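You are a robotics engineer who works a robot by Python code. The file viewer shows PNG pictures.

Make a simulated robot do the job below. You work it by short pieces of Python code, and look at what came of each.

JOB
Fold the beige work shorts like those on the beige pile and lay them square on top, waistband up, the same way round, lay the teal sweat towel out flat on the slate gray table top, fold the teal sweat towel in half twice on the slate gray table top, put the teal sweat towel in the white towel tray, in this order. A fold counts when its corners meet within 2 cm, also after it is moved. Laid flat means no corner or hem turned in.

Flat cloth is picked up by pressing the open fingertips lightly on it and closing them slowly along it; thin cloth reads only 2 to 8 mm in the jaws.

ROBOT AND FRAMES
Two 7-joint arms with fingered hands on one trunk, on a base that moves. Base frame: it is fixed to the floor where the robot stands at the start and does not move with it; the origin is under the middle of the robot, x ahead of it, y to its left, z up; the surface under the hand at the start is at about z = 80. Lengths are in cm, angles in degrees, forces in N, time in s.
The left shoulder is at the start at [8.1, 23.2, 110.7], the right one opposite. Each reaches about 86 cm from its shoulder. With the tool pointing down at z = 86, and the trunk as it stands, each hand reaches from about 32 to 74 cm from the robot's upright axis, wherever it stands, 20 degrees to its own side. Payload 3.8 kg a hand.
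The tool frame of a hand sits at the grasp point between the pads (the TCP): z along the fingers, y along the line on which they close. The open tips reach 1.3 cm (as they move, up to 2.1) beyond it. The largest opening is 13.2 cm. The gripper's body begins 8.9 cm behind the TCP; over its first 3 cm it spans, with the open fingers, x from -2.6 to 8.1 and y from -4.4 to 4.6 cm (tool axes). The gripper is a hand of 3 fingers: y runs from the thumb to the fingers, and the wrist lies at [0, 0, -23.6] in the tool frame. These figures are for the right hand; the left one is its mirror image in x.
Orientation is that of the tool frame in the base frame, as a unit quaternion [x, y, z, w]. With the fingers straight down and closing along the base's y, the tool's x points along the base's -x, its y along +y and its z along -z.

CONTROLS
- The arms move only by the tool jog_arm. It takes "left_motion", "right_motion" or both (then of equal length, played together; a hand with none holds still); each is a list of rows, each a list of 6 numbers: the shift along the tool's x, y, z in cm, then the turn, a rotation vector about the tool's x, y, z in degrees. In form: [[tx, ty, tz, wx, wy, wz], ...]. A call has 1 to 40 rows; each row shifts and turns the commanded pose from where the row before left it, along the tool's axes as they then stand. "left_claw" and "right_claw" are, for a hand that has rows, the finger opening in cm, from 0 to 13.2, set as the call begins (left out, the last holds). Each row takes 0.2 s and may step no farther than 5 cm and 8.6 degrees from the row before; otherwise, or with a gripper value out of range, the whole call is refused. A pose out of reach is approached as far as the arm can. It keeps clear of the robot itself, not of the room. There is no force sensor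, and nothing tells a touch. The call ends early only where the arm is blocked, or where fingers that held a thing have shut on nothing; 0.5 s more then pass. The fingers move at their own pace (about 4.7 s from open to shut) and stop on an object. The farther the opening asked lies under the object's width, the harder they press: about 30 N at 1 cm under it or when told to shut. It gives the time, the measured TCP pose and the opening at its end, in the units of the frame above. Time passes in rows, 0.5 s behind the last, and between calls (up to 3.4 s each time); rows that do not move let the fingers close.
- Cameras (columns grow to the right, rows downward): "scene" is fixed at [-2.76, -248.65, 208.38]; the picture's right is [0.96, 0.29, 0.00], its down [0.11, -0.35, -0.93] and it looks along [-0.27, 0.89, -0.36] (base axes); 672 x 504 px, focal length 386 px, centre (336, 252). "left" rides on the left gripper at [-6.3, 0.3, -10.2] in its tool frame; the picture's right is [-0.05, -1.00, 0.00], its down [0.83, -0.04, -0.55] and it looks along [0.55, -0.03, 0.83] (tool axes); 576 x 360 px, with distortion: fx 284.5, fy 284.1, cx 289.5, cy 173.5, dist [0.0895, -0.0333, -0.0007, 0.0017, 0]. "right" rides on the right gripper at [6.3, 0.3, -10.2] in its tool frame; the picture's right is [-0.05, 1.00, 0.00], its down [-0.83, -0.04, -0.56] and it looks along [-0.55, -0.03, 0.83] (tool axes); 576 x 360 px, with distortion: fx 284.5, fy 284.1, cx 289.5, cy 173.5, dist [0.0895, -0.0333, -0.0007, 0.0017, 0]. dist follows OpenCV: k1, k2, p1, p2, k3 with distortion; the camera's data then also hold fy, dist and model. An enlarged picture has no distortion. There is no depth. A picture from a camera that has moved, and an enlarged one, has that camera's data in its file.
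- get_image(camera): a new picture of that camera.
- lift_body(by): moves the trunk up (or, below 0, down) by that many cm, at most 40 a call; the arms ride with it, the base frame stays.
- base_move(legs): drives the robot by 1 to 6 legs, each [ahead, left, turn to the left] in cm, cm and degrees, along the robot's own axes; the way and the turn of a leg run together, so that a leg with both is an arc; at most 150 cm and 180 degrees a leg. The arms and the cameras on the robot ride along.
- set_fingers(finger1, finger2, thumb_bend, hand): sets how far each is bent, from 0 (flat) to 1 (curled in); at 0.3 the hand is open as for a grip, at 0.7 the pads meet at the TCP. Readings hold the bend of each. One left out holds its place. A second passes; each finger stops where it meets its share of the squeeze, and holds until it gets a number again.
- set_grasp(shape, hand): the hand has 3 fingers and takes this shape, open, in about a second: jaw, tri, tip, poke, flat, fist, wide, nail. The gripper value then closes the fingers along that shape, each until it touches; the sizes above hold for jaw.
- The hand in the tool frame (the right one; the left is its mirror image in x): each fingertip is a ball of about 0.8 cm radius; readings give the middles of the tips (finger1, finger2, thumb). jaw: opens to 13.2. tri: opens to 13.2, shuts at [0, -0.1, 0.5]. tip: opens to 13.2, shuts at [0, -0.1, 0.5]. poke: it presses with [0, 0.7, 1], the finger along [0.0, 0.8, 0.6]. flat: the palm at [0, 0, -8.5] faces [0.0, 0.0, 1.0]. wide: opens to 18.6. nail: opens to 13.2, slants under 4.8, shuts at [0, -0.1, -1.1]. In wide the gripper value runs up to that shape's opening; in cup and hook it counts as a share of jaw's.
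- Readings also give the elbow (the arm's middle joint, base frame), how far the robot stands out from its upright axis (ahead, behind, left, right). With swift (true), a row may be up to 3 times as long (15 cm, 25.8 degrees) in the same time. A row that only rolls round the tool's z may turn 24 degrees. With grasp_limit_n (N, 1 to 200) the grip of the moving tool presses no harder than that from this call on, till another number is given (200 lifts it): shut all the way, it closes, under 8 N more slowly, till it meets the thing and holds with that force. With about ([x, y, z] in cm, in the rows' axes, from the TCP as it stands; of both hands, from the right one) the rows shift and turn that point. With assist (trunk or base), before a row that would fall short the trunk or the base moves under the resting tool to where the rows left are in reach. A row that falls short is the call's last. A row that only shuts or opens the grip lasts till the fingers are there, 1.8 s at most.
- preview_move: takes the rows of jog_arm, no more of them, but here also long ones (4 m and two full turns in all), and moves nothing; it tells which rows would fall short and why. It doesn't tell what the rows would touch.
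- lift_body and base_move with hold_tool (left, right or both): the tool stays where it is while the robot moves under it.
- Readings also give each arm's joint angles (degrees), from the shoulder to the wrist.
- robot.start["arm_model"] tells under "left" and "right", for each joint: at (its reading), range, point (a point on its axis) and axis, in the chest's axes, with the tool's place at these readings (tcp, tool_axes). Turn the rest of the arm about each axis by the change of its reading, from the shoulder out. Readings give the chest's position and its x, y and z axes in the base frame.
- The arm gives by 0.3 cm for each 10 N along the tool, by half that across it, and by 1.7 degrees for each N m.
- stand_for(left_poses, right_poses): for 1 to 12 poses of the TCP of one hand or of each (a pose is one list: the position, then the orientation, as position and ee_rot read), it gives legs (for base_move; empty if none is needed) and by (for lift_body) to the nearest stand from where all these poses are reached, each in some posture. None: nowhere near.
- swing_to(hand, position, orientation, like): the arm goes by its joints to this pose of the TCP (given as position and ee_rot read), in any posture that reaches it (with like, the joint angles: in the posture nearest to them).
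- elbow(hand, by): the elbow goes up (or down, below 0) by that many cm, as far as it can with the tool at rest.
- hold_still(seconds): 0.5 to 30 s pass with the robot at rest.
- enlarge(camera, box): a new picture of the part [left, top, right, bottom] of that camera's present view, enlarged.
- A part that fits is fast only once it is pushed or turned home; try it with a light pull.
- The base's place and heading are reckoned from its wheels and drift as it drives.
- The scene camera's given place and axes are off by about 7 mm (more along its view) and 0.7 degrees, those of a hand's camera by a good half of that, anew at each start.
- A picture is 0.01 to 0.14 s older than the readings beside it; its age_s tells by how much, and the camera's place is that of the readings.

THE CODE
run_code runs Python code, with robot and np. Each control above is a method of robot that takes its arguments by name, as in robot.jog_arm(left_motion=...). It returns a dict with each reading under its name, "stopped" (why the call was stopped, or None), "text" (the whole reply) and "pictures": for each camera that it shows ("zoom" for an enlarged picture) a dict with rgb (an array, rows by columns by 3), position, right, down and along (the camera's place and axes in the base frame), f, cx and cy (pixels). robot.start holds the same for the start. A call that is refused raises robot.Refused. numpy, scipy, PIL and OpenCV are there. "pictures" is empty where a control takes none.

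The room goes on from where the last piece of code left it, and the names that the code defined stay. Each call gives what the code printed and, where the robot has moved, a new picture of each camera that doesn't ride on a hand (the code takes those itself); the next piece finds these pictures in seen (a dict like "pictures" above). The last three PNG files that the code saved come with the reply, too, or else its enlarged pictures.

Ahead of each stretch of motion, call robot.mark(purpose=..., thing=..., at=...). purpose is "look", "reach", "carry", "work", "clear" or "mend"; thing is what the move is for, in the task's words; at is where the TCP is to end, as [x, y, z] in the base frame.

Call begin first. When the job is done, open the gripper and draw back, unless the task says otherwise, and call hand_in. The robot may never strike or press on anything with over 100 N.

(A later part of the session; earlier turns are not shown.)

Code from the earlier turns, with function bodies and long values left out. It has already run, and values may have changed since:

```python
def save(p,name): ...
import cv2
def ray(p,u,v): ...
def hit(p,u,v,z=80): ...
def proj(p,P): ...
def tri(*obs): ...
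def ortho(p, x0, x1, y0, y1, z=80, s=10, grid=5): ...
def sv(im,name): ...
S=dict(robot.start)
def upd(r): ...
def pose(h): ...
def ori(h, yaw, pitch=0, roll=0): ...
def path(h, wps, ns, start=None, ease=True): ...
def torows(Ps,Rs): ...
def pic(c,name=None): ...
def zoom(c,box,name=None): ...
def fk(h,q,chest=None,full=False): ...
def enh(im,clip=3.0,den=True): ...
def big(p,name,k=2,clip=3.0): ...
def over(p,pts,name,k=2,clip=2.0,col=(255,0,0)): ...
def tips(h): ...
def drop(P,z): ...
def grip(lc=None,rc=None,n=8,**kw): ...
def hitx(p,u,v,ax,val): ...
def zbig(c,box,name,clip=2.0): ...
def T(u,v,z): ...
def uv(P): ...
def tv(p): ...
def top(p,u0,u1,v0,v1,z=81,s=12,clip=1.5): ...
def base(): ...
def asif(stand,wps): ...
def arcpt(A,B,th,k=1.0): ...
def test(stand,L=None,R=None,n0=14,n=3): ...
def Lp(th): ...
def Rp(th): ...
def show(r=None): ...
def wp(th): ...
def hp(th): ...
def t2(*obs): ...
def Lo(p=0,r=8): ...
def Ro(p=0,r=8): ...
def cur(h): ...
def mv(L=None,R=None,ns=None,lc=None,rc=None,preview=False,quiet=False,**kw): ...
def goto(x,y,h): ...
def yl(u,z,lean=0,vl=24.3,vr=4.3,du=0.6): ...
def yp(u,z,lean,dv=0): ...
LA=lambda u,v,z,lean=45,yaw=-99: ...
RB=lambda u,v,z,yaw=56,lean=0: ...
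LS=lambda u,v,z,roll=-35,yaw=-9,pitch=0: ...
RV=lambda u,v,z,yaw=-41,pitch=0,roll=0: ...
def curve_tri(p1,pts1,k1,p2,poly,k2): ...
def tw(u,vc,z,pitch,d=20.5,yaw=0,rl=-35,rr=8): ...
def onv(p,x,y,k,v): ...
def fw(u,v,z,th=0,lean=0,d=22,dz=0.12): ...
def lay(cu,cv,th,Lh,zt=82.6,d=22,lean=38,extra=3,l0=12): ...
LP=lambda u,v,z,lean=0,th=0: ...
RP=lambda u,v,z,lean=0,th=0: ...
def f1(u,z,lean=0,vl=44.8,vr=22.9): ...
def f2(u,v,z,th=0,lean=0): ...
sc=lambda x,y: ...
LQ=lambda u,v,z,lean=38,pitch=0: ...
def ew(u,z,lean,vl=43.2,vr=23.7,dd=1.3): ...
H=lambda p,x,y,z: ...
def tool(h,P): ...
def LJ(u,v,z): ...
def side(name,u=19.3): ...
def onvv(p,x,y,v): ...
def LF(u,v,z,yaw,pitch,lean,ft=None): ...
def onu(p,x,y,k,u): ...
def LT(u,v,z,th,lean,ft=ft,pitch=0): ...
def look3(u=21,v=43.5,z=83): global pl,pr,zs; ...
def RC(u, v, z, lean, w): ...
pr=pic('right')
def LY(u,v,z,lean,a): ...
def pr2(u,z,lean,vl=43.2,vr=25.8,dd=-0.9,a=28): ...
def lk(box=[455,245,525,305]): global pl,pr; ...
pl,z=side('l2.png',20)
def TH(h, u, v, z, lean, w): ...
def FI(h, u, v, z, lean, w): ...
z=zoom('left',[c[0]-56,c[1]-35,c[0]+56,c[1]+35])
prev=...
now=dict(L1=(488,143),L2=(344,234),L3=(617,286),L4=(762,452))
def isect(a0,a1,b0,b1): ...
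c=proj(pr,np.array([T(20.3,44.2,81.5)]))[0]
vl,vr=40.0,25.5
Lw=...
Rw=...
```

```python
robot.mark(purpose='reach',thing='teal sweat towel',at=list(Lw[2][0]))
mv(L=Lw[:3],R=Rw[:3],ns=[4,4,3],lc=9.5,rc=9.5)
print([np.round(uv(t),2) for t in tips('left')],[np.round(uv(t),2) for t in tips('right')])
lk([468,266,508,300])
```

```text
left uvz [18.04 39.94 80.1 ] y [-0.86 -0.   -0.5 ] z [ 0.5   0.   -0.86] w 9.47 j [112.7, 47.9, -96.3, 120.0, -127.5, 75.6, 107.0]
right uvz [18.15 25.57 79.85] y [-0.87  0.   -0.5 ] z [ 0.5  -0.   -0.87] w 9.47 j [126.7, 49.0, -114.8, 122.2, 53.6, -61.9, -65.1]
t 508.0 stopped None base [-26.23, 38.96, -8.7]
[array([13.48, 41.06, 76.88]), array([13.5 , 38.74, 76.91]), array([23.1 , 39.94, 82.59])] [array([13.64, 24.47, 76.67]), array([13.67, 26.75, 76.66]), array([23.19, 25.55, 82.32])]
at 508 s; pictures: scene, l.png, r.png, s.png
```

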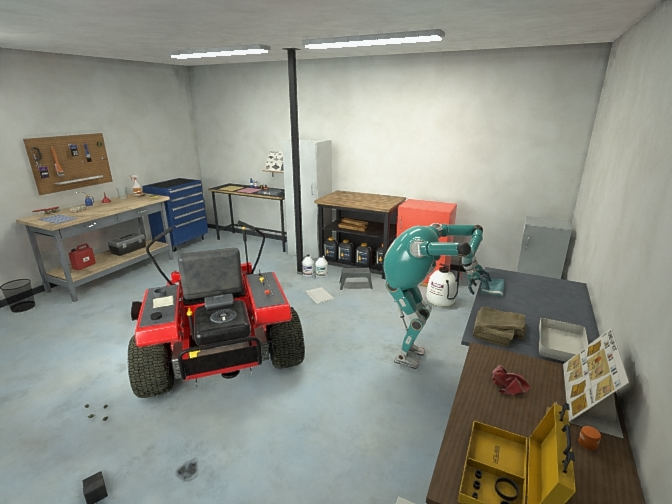

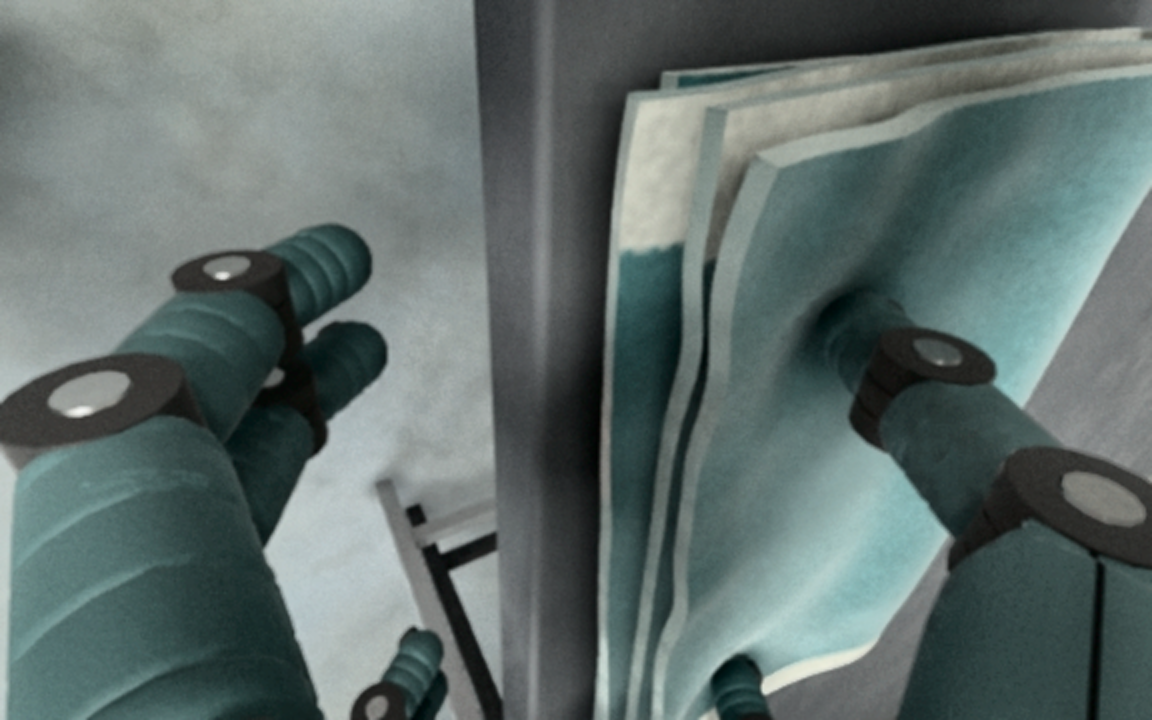

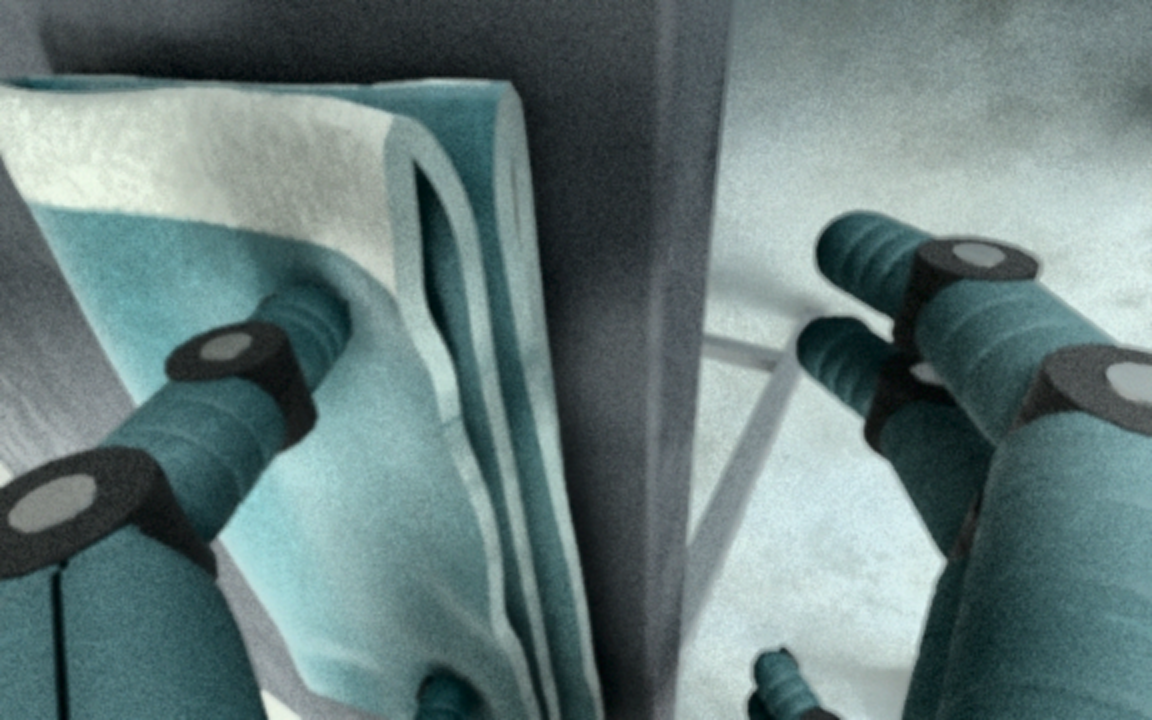

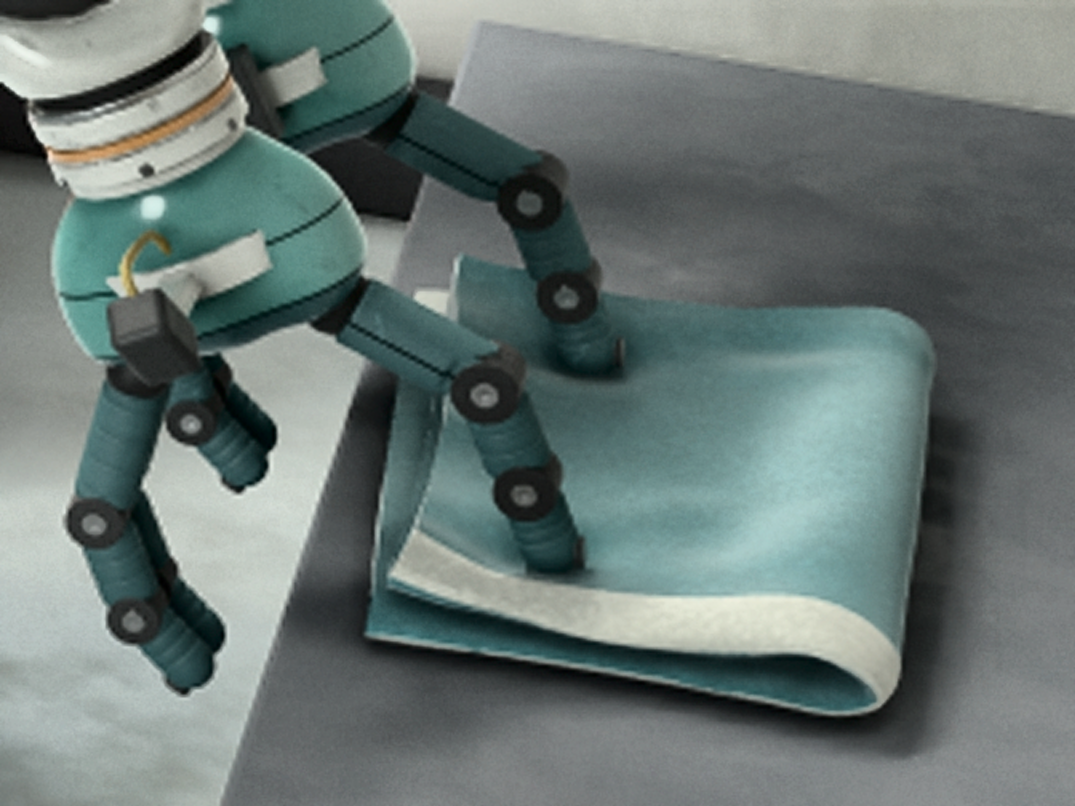

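```python
robot.mark(purpose='reach',thing='teal sweat towel',at=list(Lw[3][0]))
mv(L=[TH('left',17.7,vl,82.4,44,9.5)],R=[TH('right',17.9,vr,82.45,44,9.5)],ns=[10])
print([np.round(uv(t),2) for t in tips('left')],[np.round(uv(t),2) for t in tips('right')])
lk([460,264,504,302])
```

```text
left uvz [13.36 39.91 78.9 ] y [-0.72  0.   -0.7 ] z [ 0.7   0.   -0.72] w 9.44 j [108.4, 41.5, -102.9, 132.0, -149.2, 92.5, 125.0]
right uvz [13.33 25.64 78.78] y [-0.72  0.   -0.69] z [ 0.69  0.   -0.72] w 9.44 j [120.2, 42.2, -117.5, 134.9, 30.8, -84.0, -43.8]
t 510.4 stopped None base [-26.24, 38.96, -8.7]
[array([ 9.7 , 41.04, 74.69]), array([ 9.71, 38.72, 74.72]), array([17.67, 39.91, 82.53])] [array([ 9.72, 24.55, 74.6 ]), array([ 9.75, 26.83, 74.6 ]), array([17.63, 25.62, 82.39])]
at 511 s; pictures: scene, l.png, r.png, s.png
```

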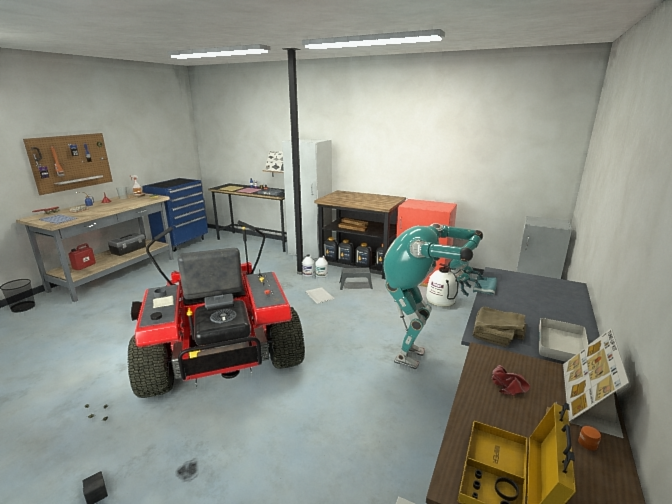

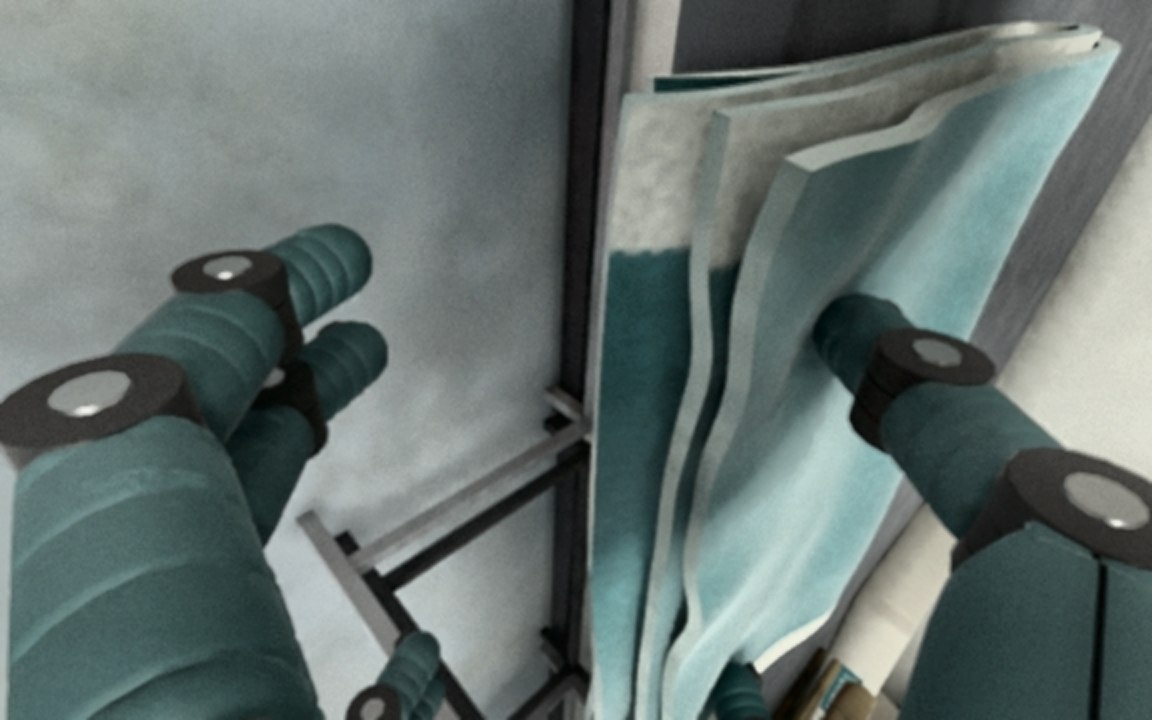

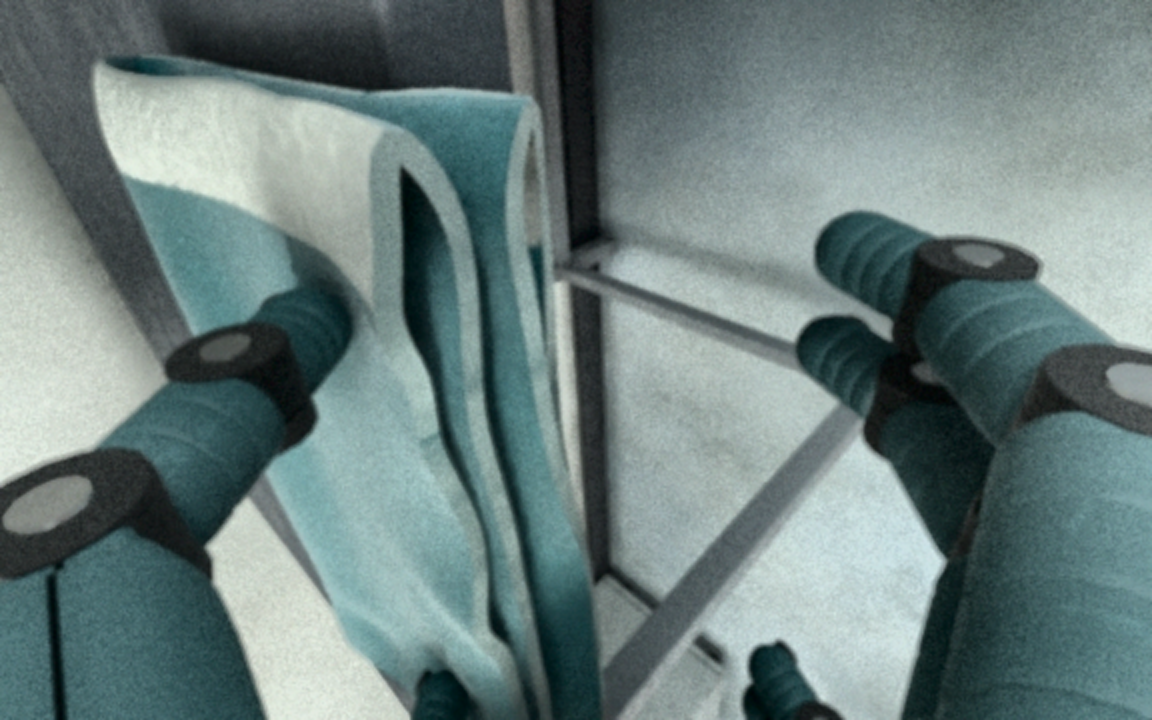

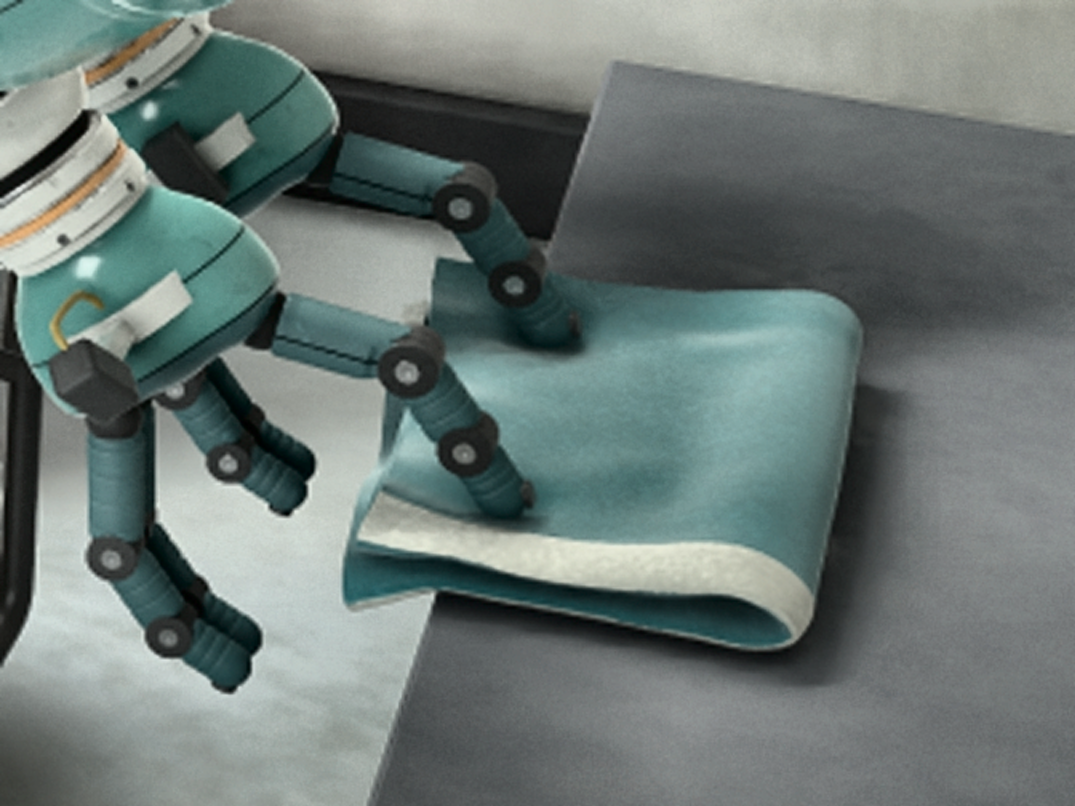

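```python
def both(f,u,z,lean,w,du=0.1): return f('left',u,vl,z,lean,w),f('right',u+du,vr,z,lean,w)
W=[both(TH,18.0,83.9,44,8.5),both(FI,14.2,77.9,45,6.3),both(FI,14.9,79.3,45,4.6),both(FI,15.1,81.0,45,2.9),both(FI,15.5,82.2,45,0.9),((None,None),(None,None))]
robot.mark(purpose='reach',thing='teal sweat towel',at=list(W[-2][0][0]))
mv(L=[w[0] for w in W],R=[w[1] for w in W],ns=[2,4,3,3,4,3],lc=0,rc=0,grasp_limit_n=12)
print([np.round(uv(t),2) for t in tips('left')],[np.round(uv(t),2) for t in tips('right')])
lk([460,264,504,302])
```

```text
left uvz [16.1  39.87 83.61] y [-0.71  0.   -0.71] z [ 0.71  0.   -0.71] w 0.1 j [113.6, 45.6, -98.7, 131.6, -142.9, 89.9, 120.1]
right uvz [16.03 25.58 83.41] y [-0.71  0.   -0.71] z [ 0.71 -0.   -0.71] w 0.0 j [126.8, 46.9, -115.3, 134.7, 36.8, -79.7, -48.9]
t 514.8 stopped None base [-26.24, 38.96, -8.7]
[array([16.05, 41.1 , 82.7 ]), array([16.15, 38.69, 82.58]), array([17.81, 39.94, 84.44])] [array([16.12, 24.38, 82.43]), array([16.16, 26.71, 82.48]), array([17.77, 25.59, 84.31])]
at 515 s; pictures: scene, l.png, r.png, s.png
```

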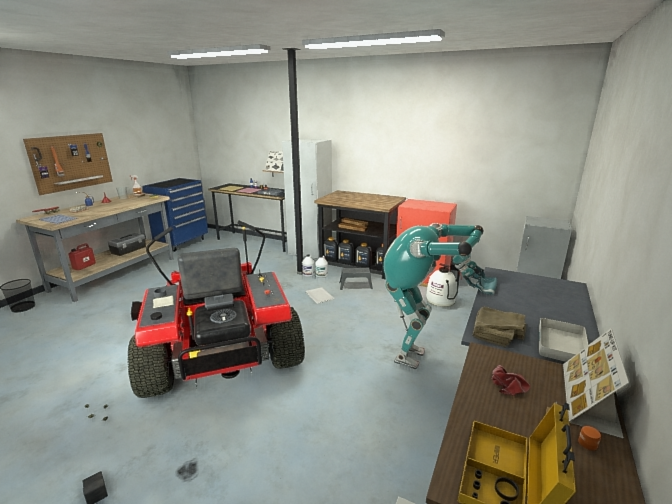

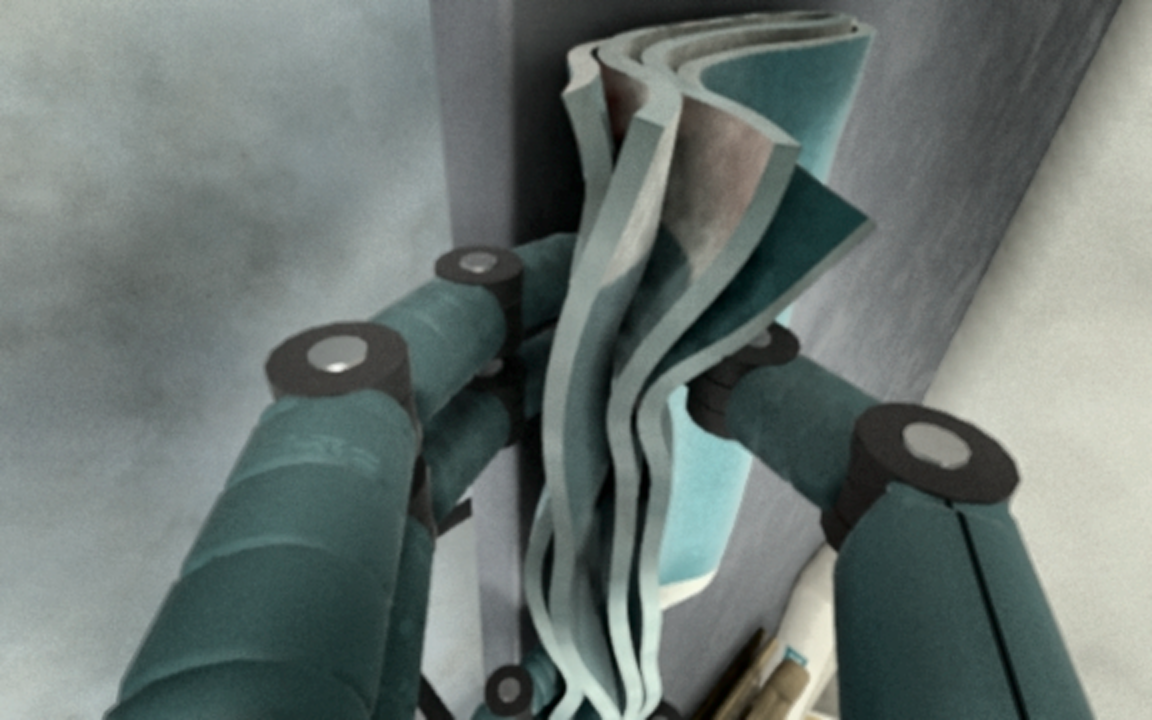

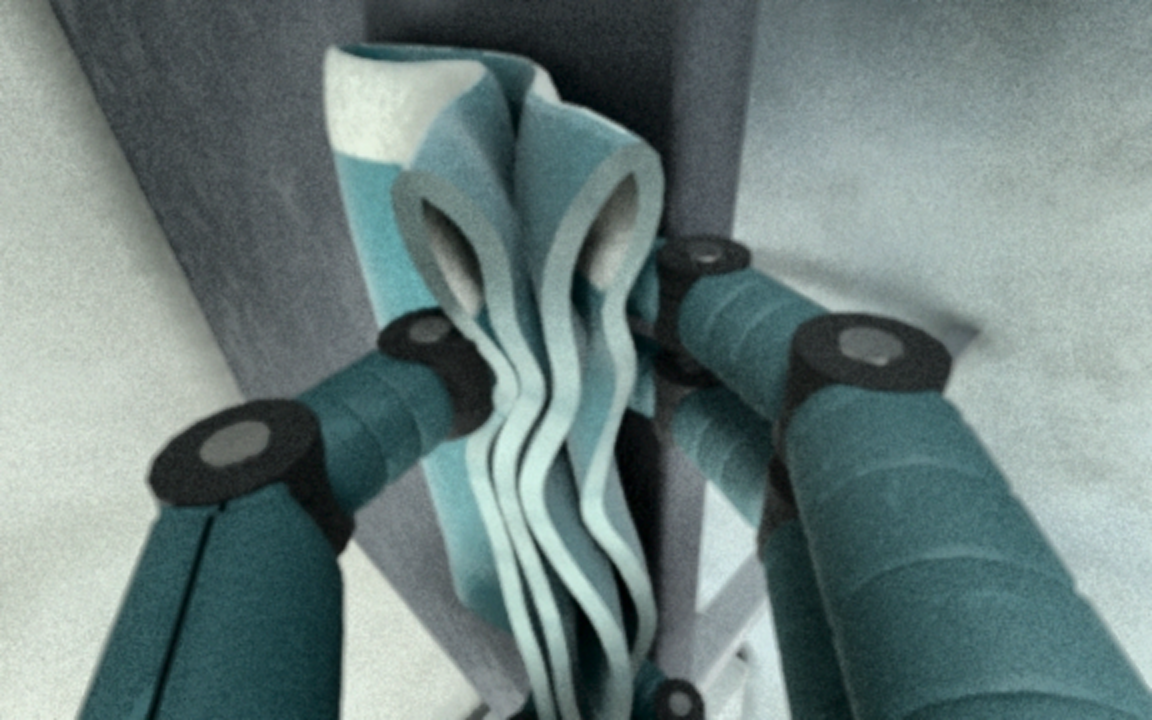

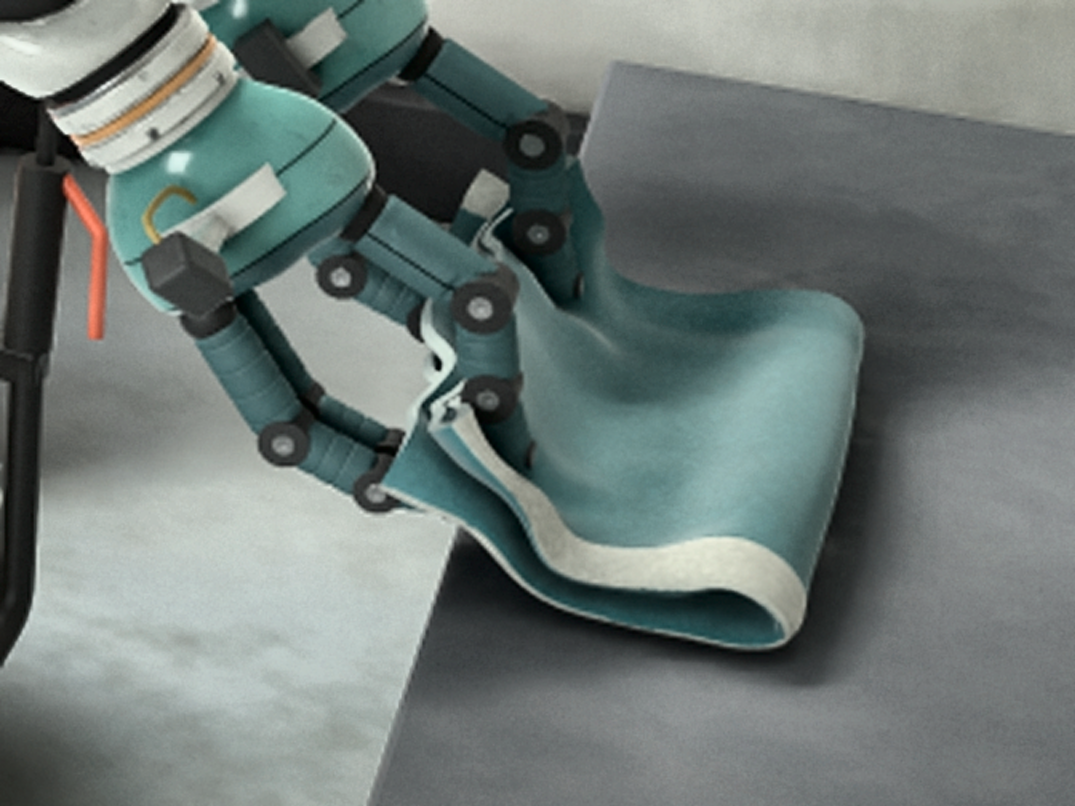

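```python
zt=zbig('scene',[525,305,605,365],'s.png',2)
def pp(u,z,lean,vc,d=14.3): return LP(u,vc+d/2,z+0.08,lean),RP(u,vc-d/2,z,lean)
WT=[pp(62,104,22,-26),pp(75,103,25,-26),pp(75.5,95.5,28,-26),pp(72,91,35,-26),pp(68.5,87.5,38,-26),pp(66.5,85.8,38,-26),pp(63,86,20,-26)]
for su in (0,3,5):
    st=T(su,-26,0); test((st[0],st[1],-8.7),L=[w[0] for w in WT],R=[w[1] for w in WT],n0=14,n=4)
print({k:S[k] for k in S if k not in('text','pictures')})
```

```text
(np.float64(-3.97763174338499), np.float64(-25.693937917610373), -8.7) L R ['every row is in reach']
(np.float64(-1.012946599045332), np.float64(-26.15289542646249), -8.7) L R ['every row is in reach']
(np.float64(0.9635101638477734), np.float64(-26.458867099030563), -8.7) L R ['every row is in reach']
{'stopped': None, 't': 514.8, 'left_position': [22.01, 36.94, 83.61], 'left_ee_rot': [-0.602, 0.702, -0.289, 0.25], 'left_grip_width': 0.1, 'left_shape': 'jaw', 'left_bend': [0.7, 0.7, 0.66], 'left_fingertips': [[-1.22, 0.68, 0.61], [1.19, 0.69, 0.76], [-0.07, -1.8, 0.62]], 'left_joint angles': [113.6, 45.6, -98.7, 131.6, -142.9, 89.9, 120.1], 'left_elbow': [17.2, 64.52, 111.5], 'right_position': [19.76, 22.83, 83.41], 'right_ee_rot': [-0.6, 0.703, -0.291, 0.249], 'right_grip_width': 0.0, 'right_shape': 'jaw', 'right_bend': [0.7, 0.7, 0.66], 'right_fingertips': [[1.2, 0.63, 0.76], [-1.13, 0.57, 0.74], [-0.01, -1.86, 0.59]], 'right_joint angles': [126.8, 46.9, -115.3, 134.7, 36.8, -79.7, -48.9], 'right_elbow': [6.59, 1.7, 118.02], 'trunk travel left (down, up)': [-39.0, 9.2], 'robot x, y, heading': [-26.24, 38.96, -8.7], 'stands out': [52.0, 28.0, 40.0, 39.0], 'chest position': [-23.08, 38.17, 108.97], 'chest axes': [[0.8947, -0.139, -0.4245], [0.1535, 0.9882, 0.0], [0.4194, -0.0651, 0.9054]], 'arm_model': {'left': {'at':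 [146.34, 101.51, -84.84, 127.82, -54.49, 102.65, -29.98], 'range': [[-66.0, 170.0], [-23.0, 147.0], [-147.0, 147.0], [2.0, 144.0], [-164.0, 164.0], [-115.0, 115.0], [-172.0, 172.0]], 'point': [[2.0, 17.39, 0.0], [3.13, 23.19, 3.57], [3.66, 32.15, 7.18], [6.3, 52.01, 17.97], [10.54, 45.47, 24.2], [17.45, 28.34, 32.47], [19.83, 28.33, 27.51]], 'axis': [[0.0, -0.9553, -0.2955], [-0.8323, -0.1638, 0.5296], [-0.0549, -0.9263, -0.3728], [0.8785, 0.1326, -0.4589], [-0.3413, 0.8465, -0.4086], [0.7824, 0.4967, 0.3757], [-0.4336, 0.0015, 0.9011]], 'slides': [False, False, False, False, False, False, False], 'tcp': [27.7, 28.3, 11.17], 'tool_axes': [[-0.9011, 0.0035, -0.4336], [0.0038, 1.0, 0.0002], [0.4336, -0.0015, -0.9011]]}, 'right': {'at': [137.07, 56.36, -75.79, 101.76, 118.38, -97.55, -12.13], 'range': [[-66.0, 170.0], [-23.0, 147.0], [-147.0, 147.0], [2.0, 144.0], [-164.0, 164.0], [-115.0, 115.0], [-172.0, 172.0]], 'point': [[2.0, -17.39, 0.0], [3.39, -23.25, 3.38], [8.5, -27.46, 10.43], [21.11, -34.63, 27.96], [23.97, -26.12, 32.29], [26.49, -6.49, 36.53], [28.85, -6.46, 31.56]], 'axis': [[0.0, -0.9553, 0.2955], [0.7322, -0.2013, -0.6506], [0.528, -0.4357, 0.729], [-0.8155, -0.0203, 0.5785], [0.1246, 0.9698, 0.2097], [0.8849, -0.2042, 0.4187], [0.4286, 0.0048, -0.9035]], 'slides': [False, False, False, False, False, False, False], 'tcp': [36.62, -6.38, 15.18], 'tool_axes': [[-0.9035, -0.0061, -0.4286], [-0.0076, 1.0, 0.0017], [0.4286, 0.0048, -0.9035]]}}, "left joints allow a turn about the tool's z of": [340.0, -90.0], "right joints allow a turn about the tool's z of": [340.0, -160.0], 'left hand out of reach, approached as far as the arm can': 'row 9 (row 9: the arm would meet the other arm; short by 0.7 cm and 0.0 degrees)'}
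at 515 s; pictures: scene, s.png
```

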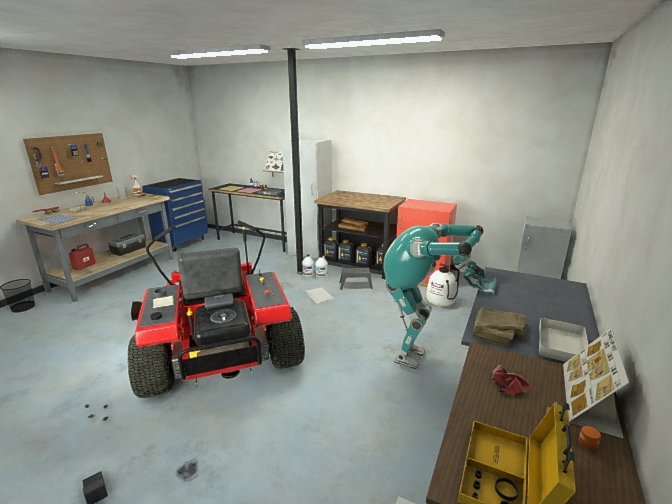

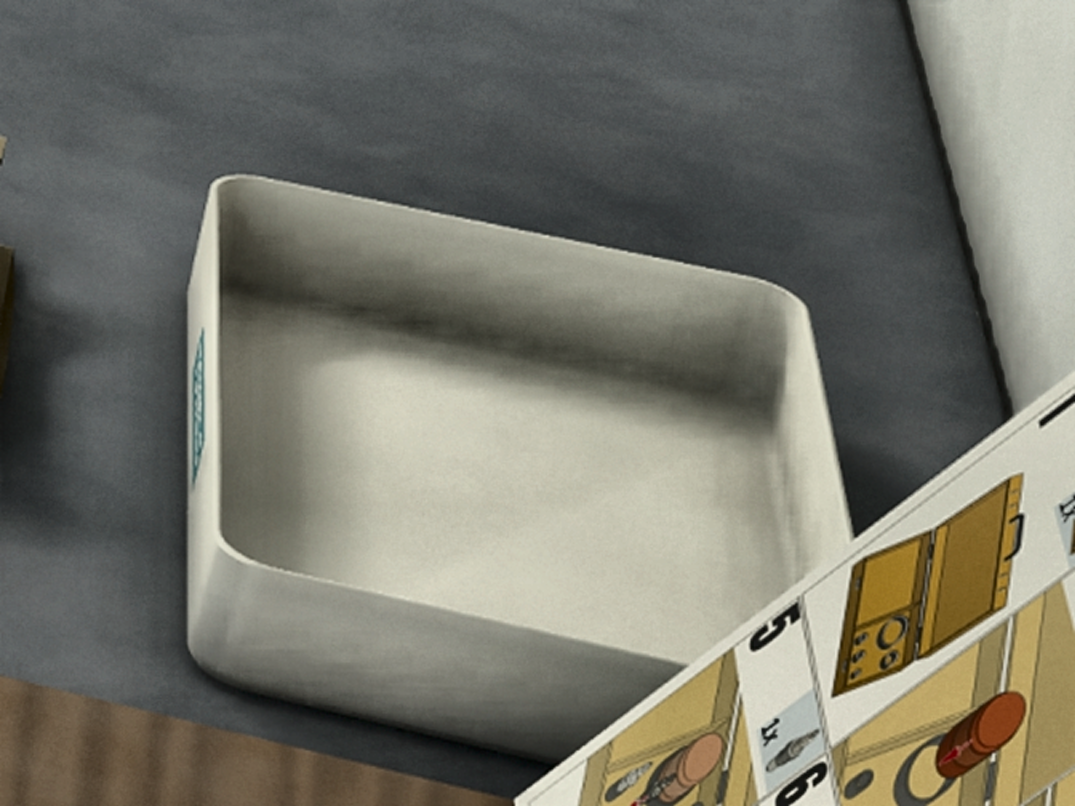

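```python
for nm,pts in dict(near=[(214,200),(217,380),(219,530)],left=[(250,176),(500,226),(760,280)],far=[(808,310),(850,530)],right=[(270,566),(680,663)]).items():
    print(nm,[np.round(uv(hit(zt,x/1.6,y/1.6,87)),1) for x,y in pts])
vc=32.75
W=[pp(18.8,86.8,42,vc,14.4),pp(22.5,91.5,35,vc,14.4),pp(25.5,97,27,vc,14.4),pp(27,104,22,vc,14.4)]
robot.mark(purpose='carry',thing='teal sweat towel',at=list(T(27,vc,104)))
mv(L=[w[0] for w in W],R=[w[1] for w in W],ns=[4,4,4,5])
lk([465,240,525,295])
```

```text
near [array([ 58.5, -12. ,  87. ]), array([ 58.5, -28. ,  87. ]), array([ 58.4, -40. ,  87. ])]
left [array([60., -9., 87.]), array([69.9, -9. , 87. ]), array([79.8, -9.1, 87. ])]
far [array([ 81.4, -11. ,  87. ]), array([ 81.2, -29. ,  87. ])]
right [array([ 60.2, -41.9,  87. ]), array([ 74.3, -42.1,  87. ])]
left uvz [ 26.97  39.76 104.23] y [-0.93  0.   -0.38] z [ 0.38  0.   -0.93] w 0.1 j [132.4, 50.5, -81.0, 89.3, -88.7, 86.1, 68.2]
right uvz [ 26.91  25.58 103.98] y [-0.93  0.   -0.38] z [ 0.38  0.   -0.93] w 0.03 j [145.3, 55.1, -101.8, 92.6, 102.2, -72.7, -114.8]
t 518.9 stopped None base [-26.24, 38.96, -8.7]
at 520 s; pictures: scene, l.png, r.png, s.png
```

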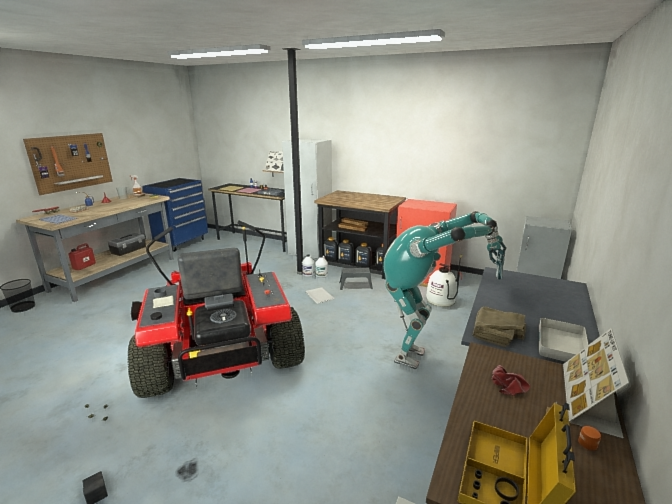

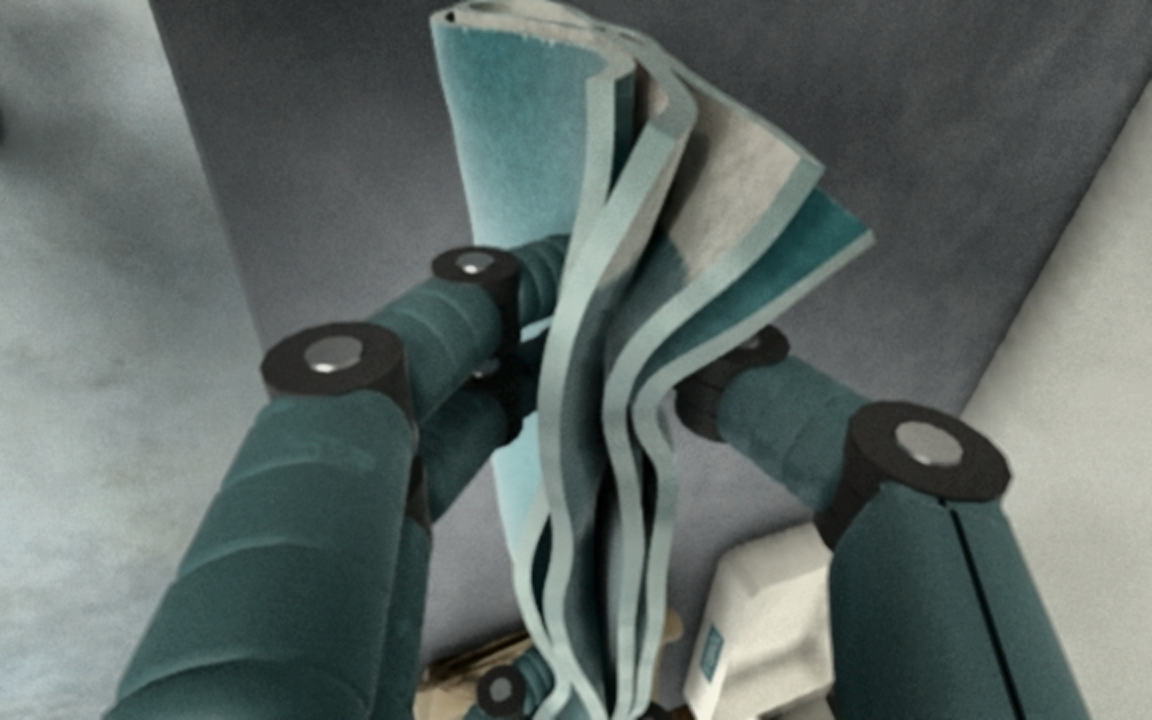

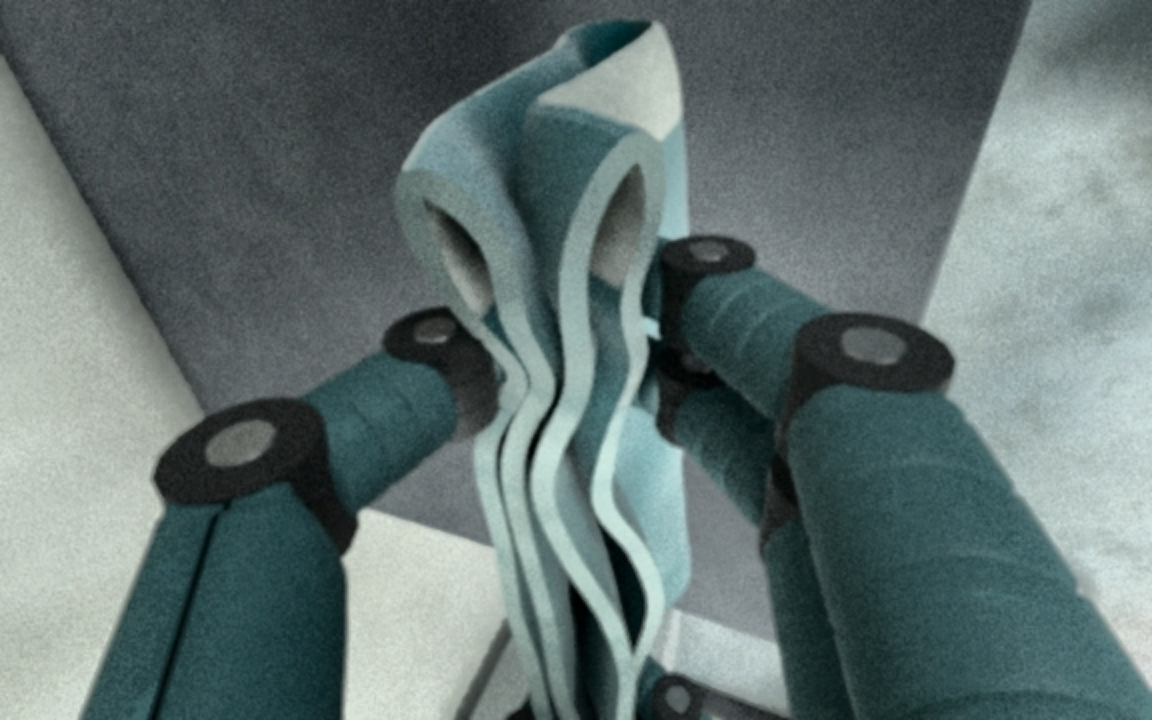

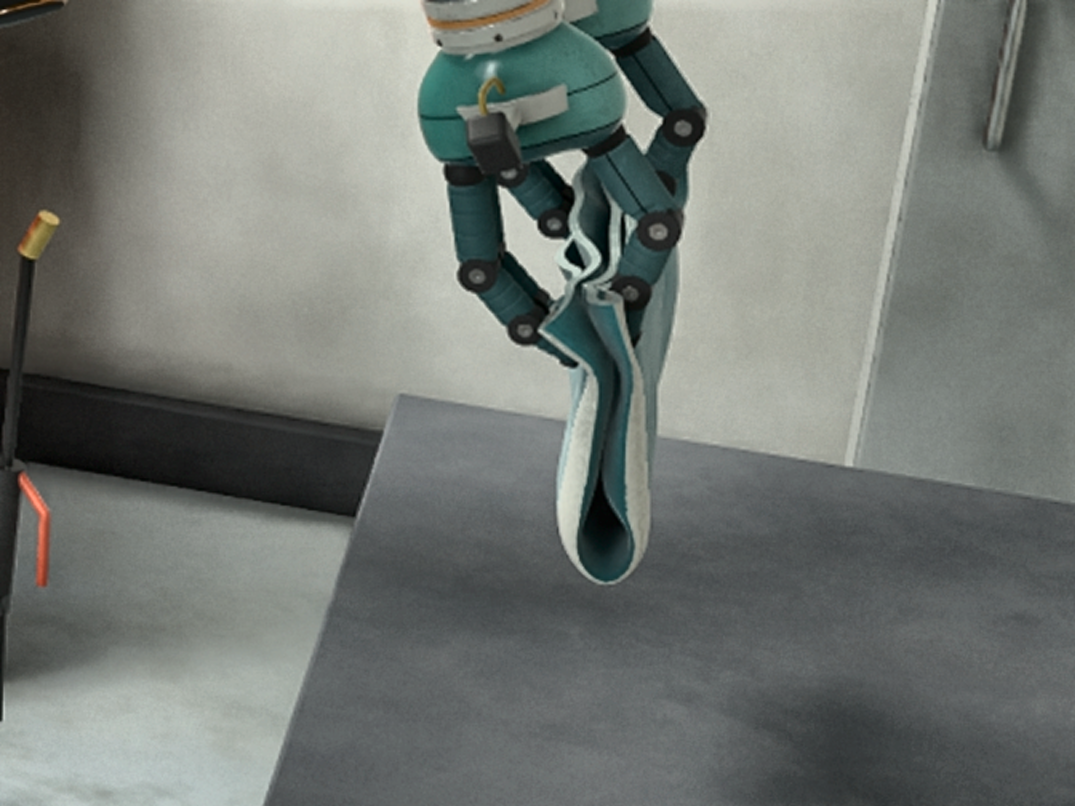

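```python
st=T(1,-23.8,0)
robot.mark(purpose='carry',thing='teal sweat towel',at=list(T(60,-25.5,104)))
goto(st[0],st[1],-8.7)
show()
lk([500,255,600,365])
```

```text
left uvz [ 58.53 -13.95 104.22] y [-0.93 -0.   -0.38] z [ 0.38  0.   -0.93] w 0.1 j [132.4, 50.6, -81.0, 89.4, -88.7, 86.1, 68.2]
right uvz [ 58.44 -28.21 103.97] y [-0.93  0.   -0.38] z [ 0.38  0.   -0.93] w 0.03 j [145.3, 55.1, -101.8, 92.8, 102.1, -72.7, -114.6]
t 529.4 stopped stopped in leg 1: the robot was blocked (the scanner: something stands in the base's way); the commanded pose is now the measured one base [-4.13, -19.08, -8.8]
!! stopped in leg 1: the robot was blocked (the scanner: something stands in the base's way); the commanded pose is now the measured one
left uvz [ 58.53 -13.95 104.22] y [-0.93 -0.   -0.38] z [ 0.38  0.   -0.93] w 0.1 j [132.4, 50.6, -81.0, 89.4, -88.7, 86.1, 68.2]
right uvz [ 58.44 -28.21 103.97] y [-0.93  0.   -0.38] z [ 0.38  0.   -0.93] w 0.03 j [145.3, 55.1, -101.8, 92.8, 102.1, -72.7, -114.6]
t 529.4 stopped stopped in leg 1: the robot was blocked (the scanner: something stands in the base's way); the commanded pose is now the measured one base [-4.13, -19.08, -8.8]
!! stopped in leg 1: the robot was blocked (the scanner: something stands in the base's way); the commanded pose is now the measured one
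at 529 s; pictures: scene, l.png, r.png, s.png
```

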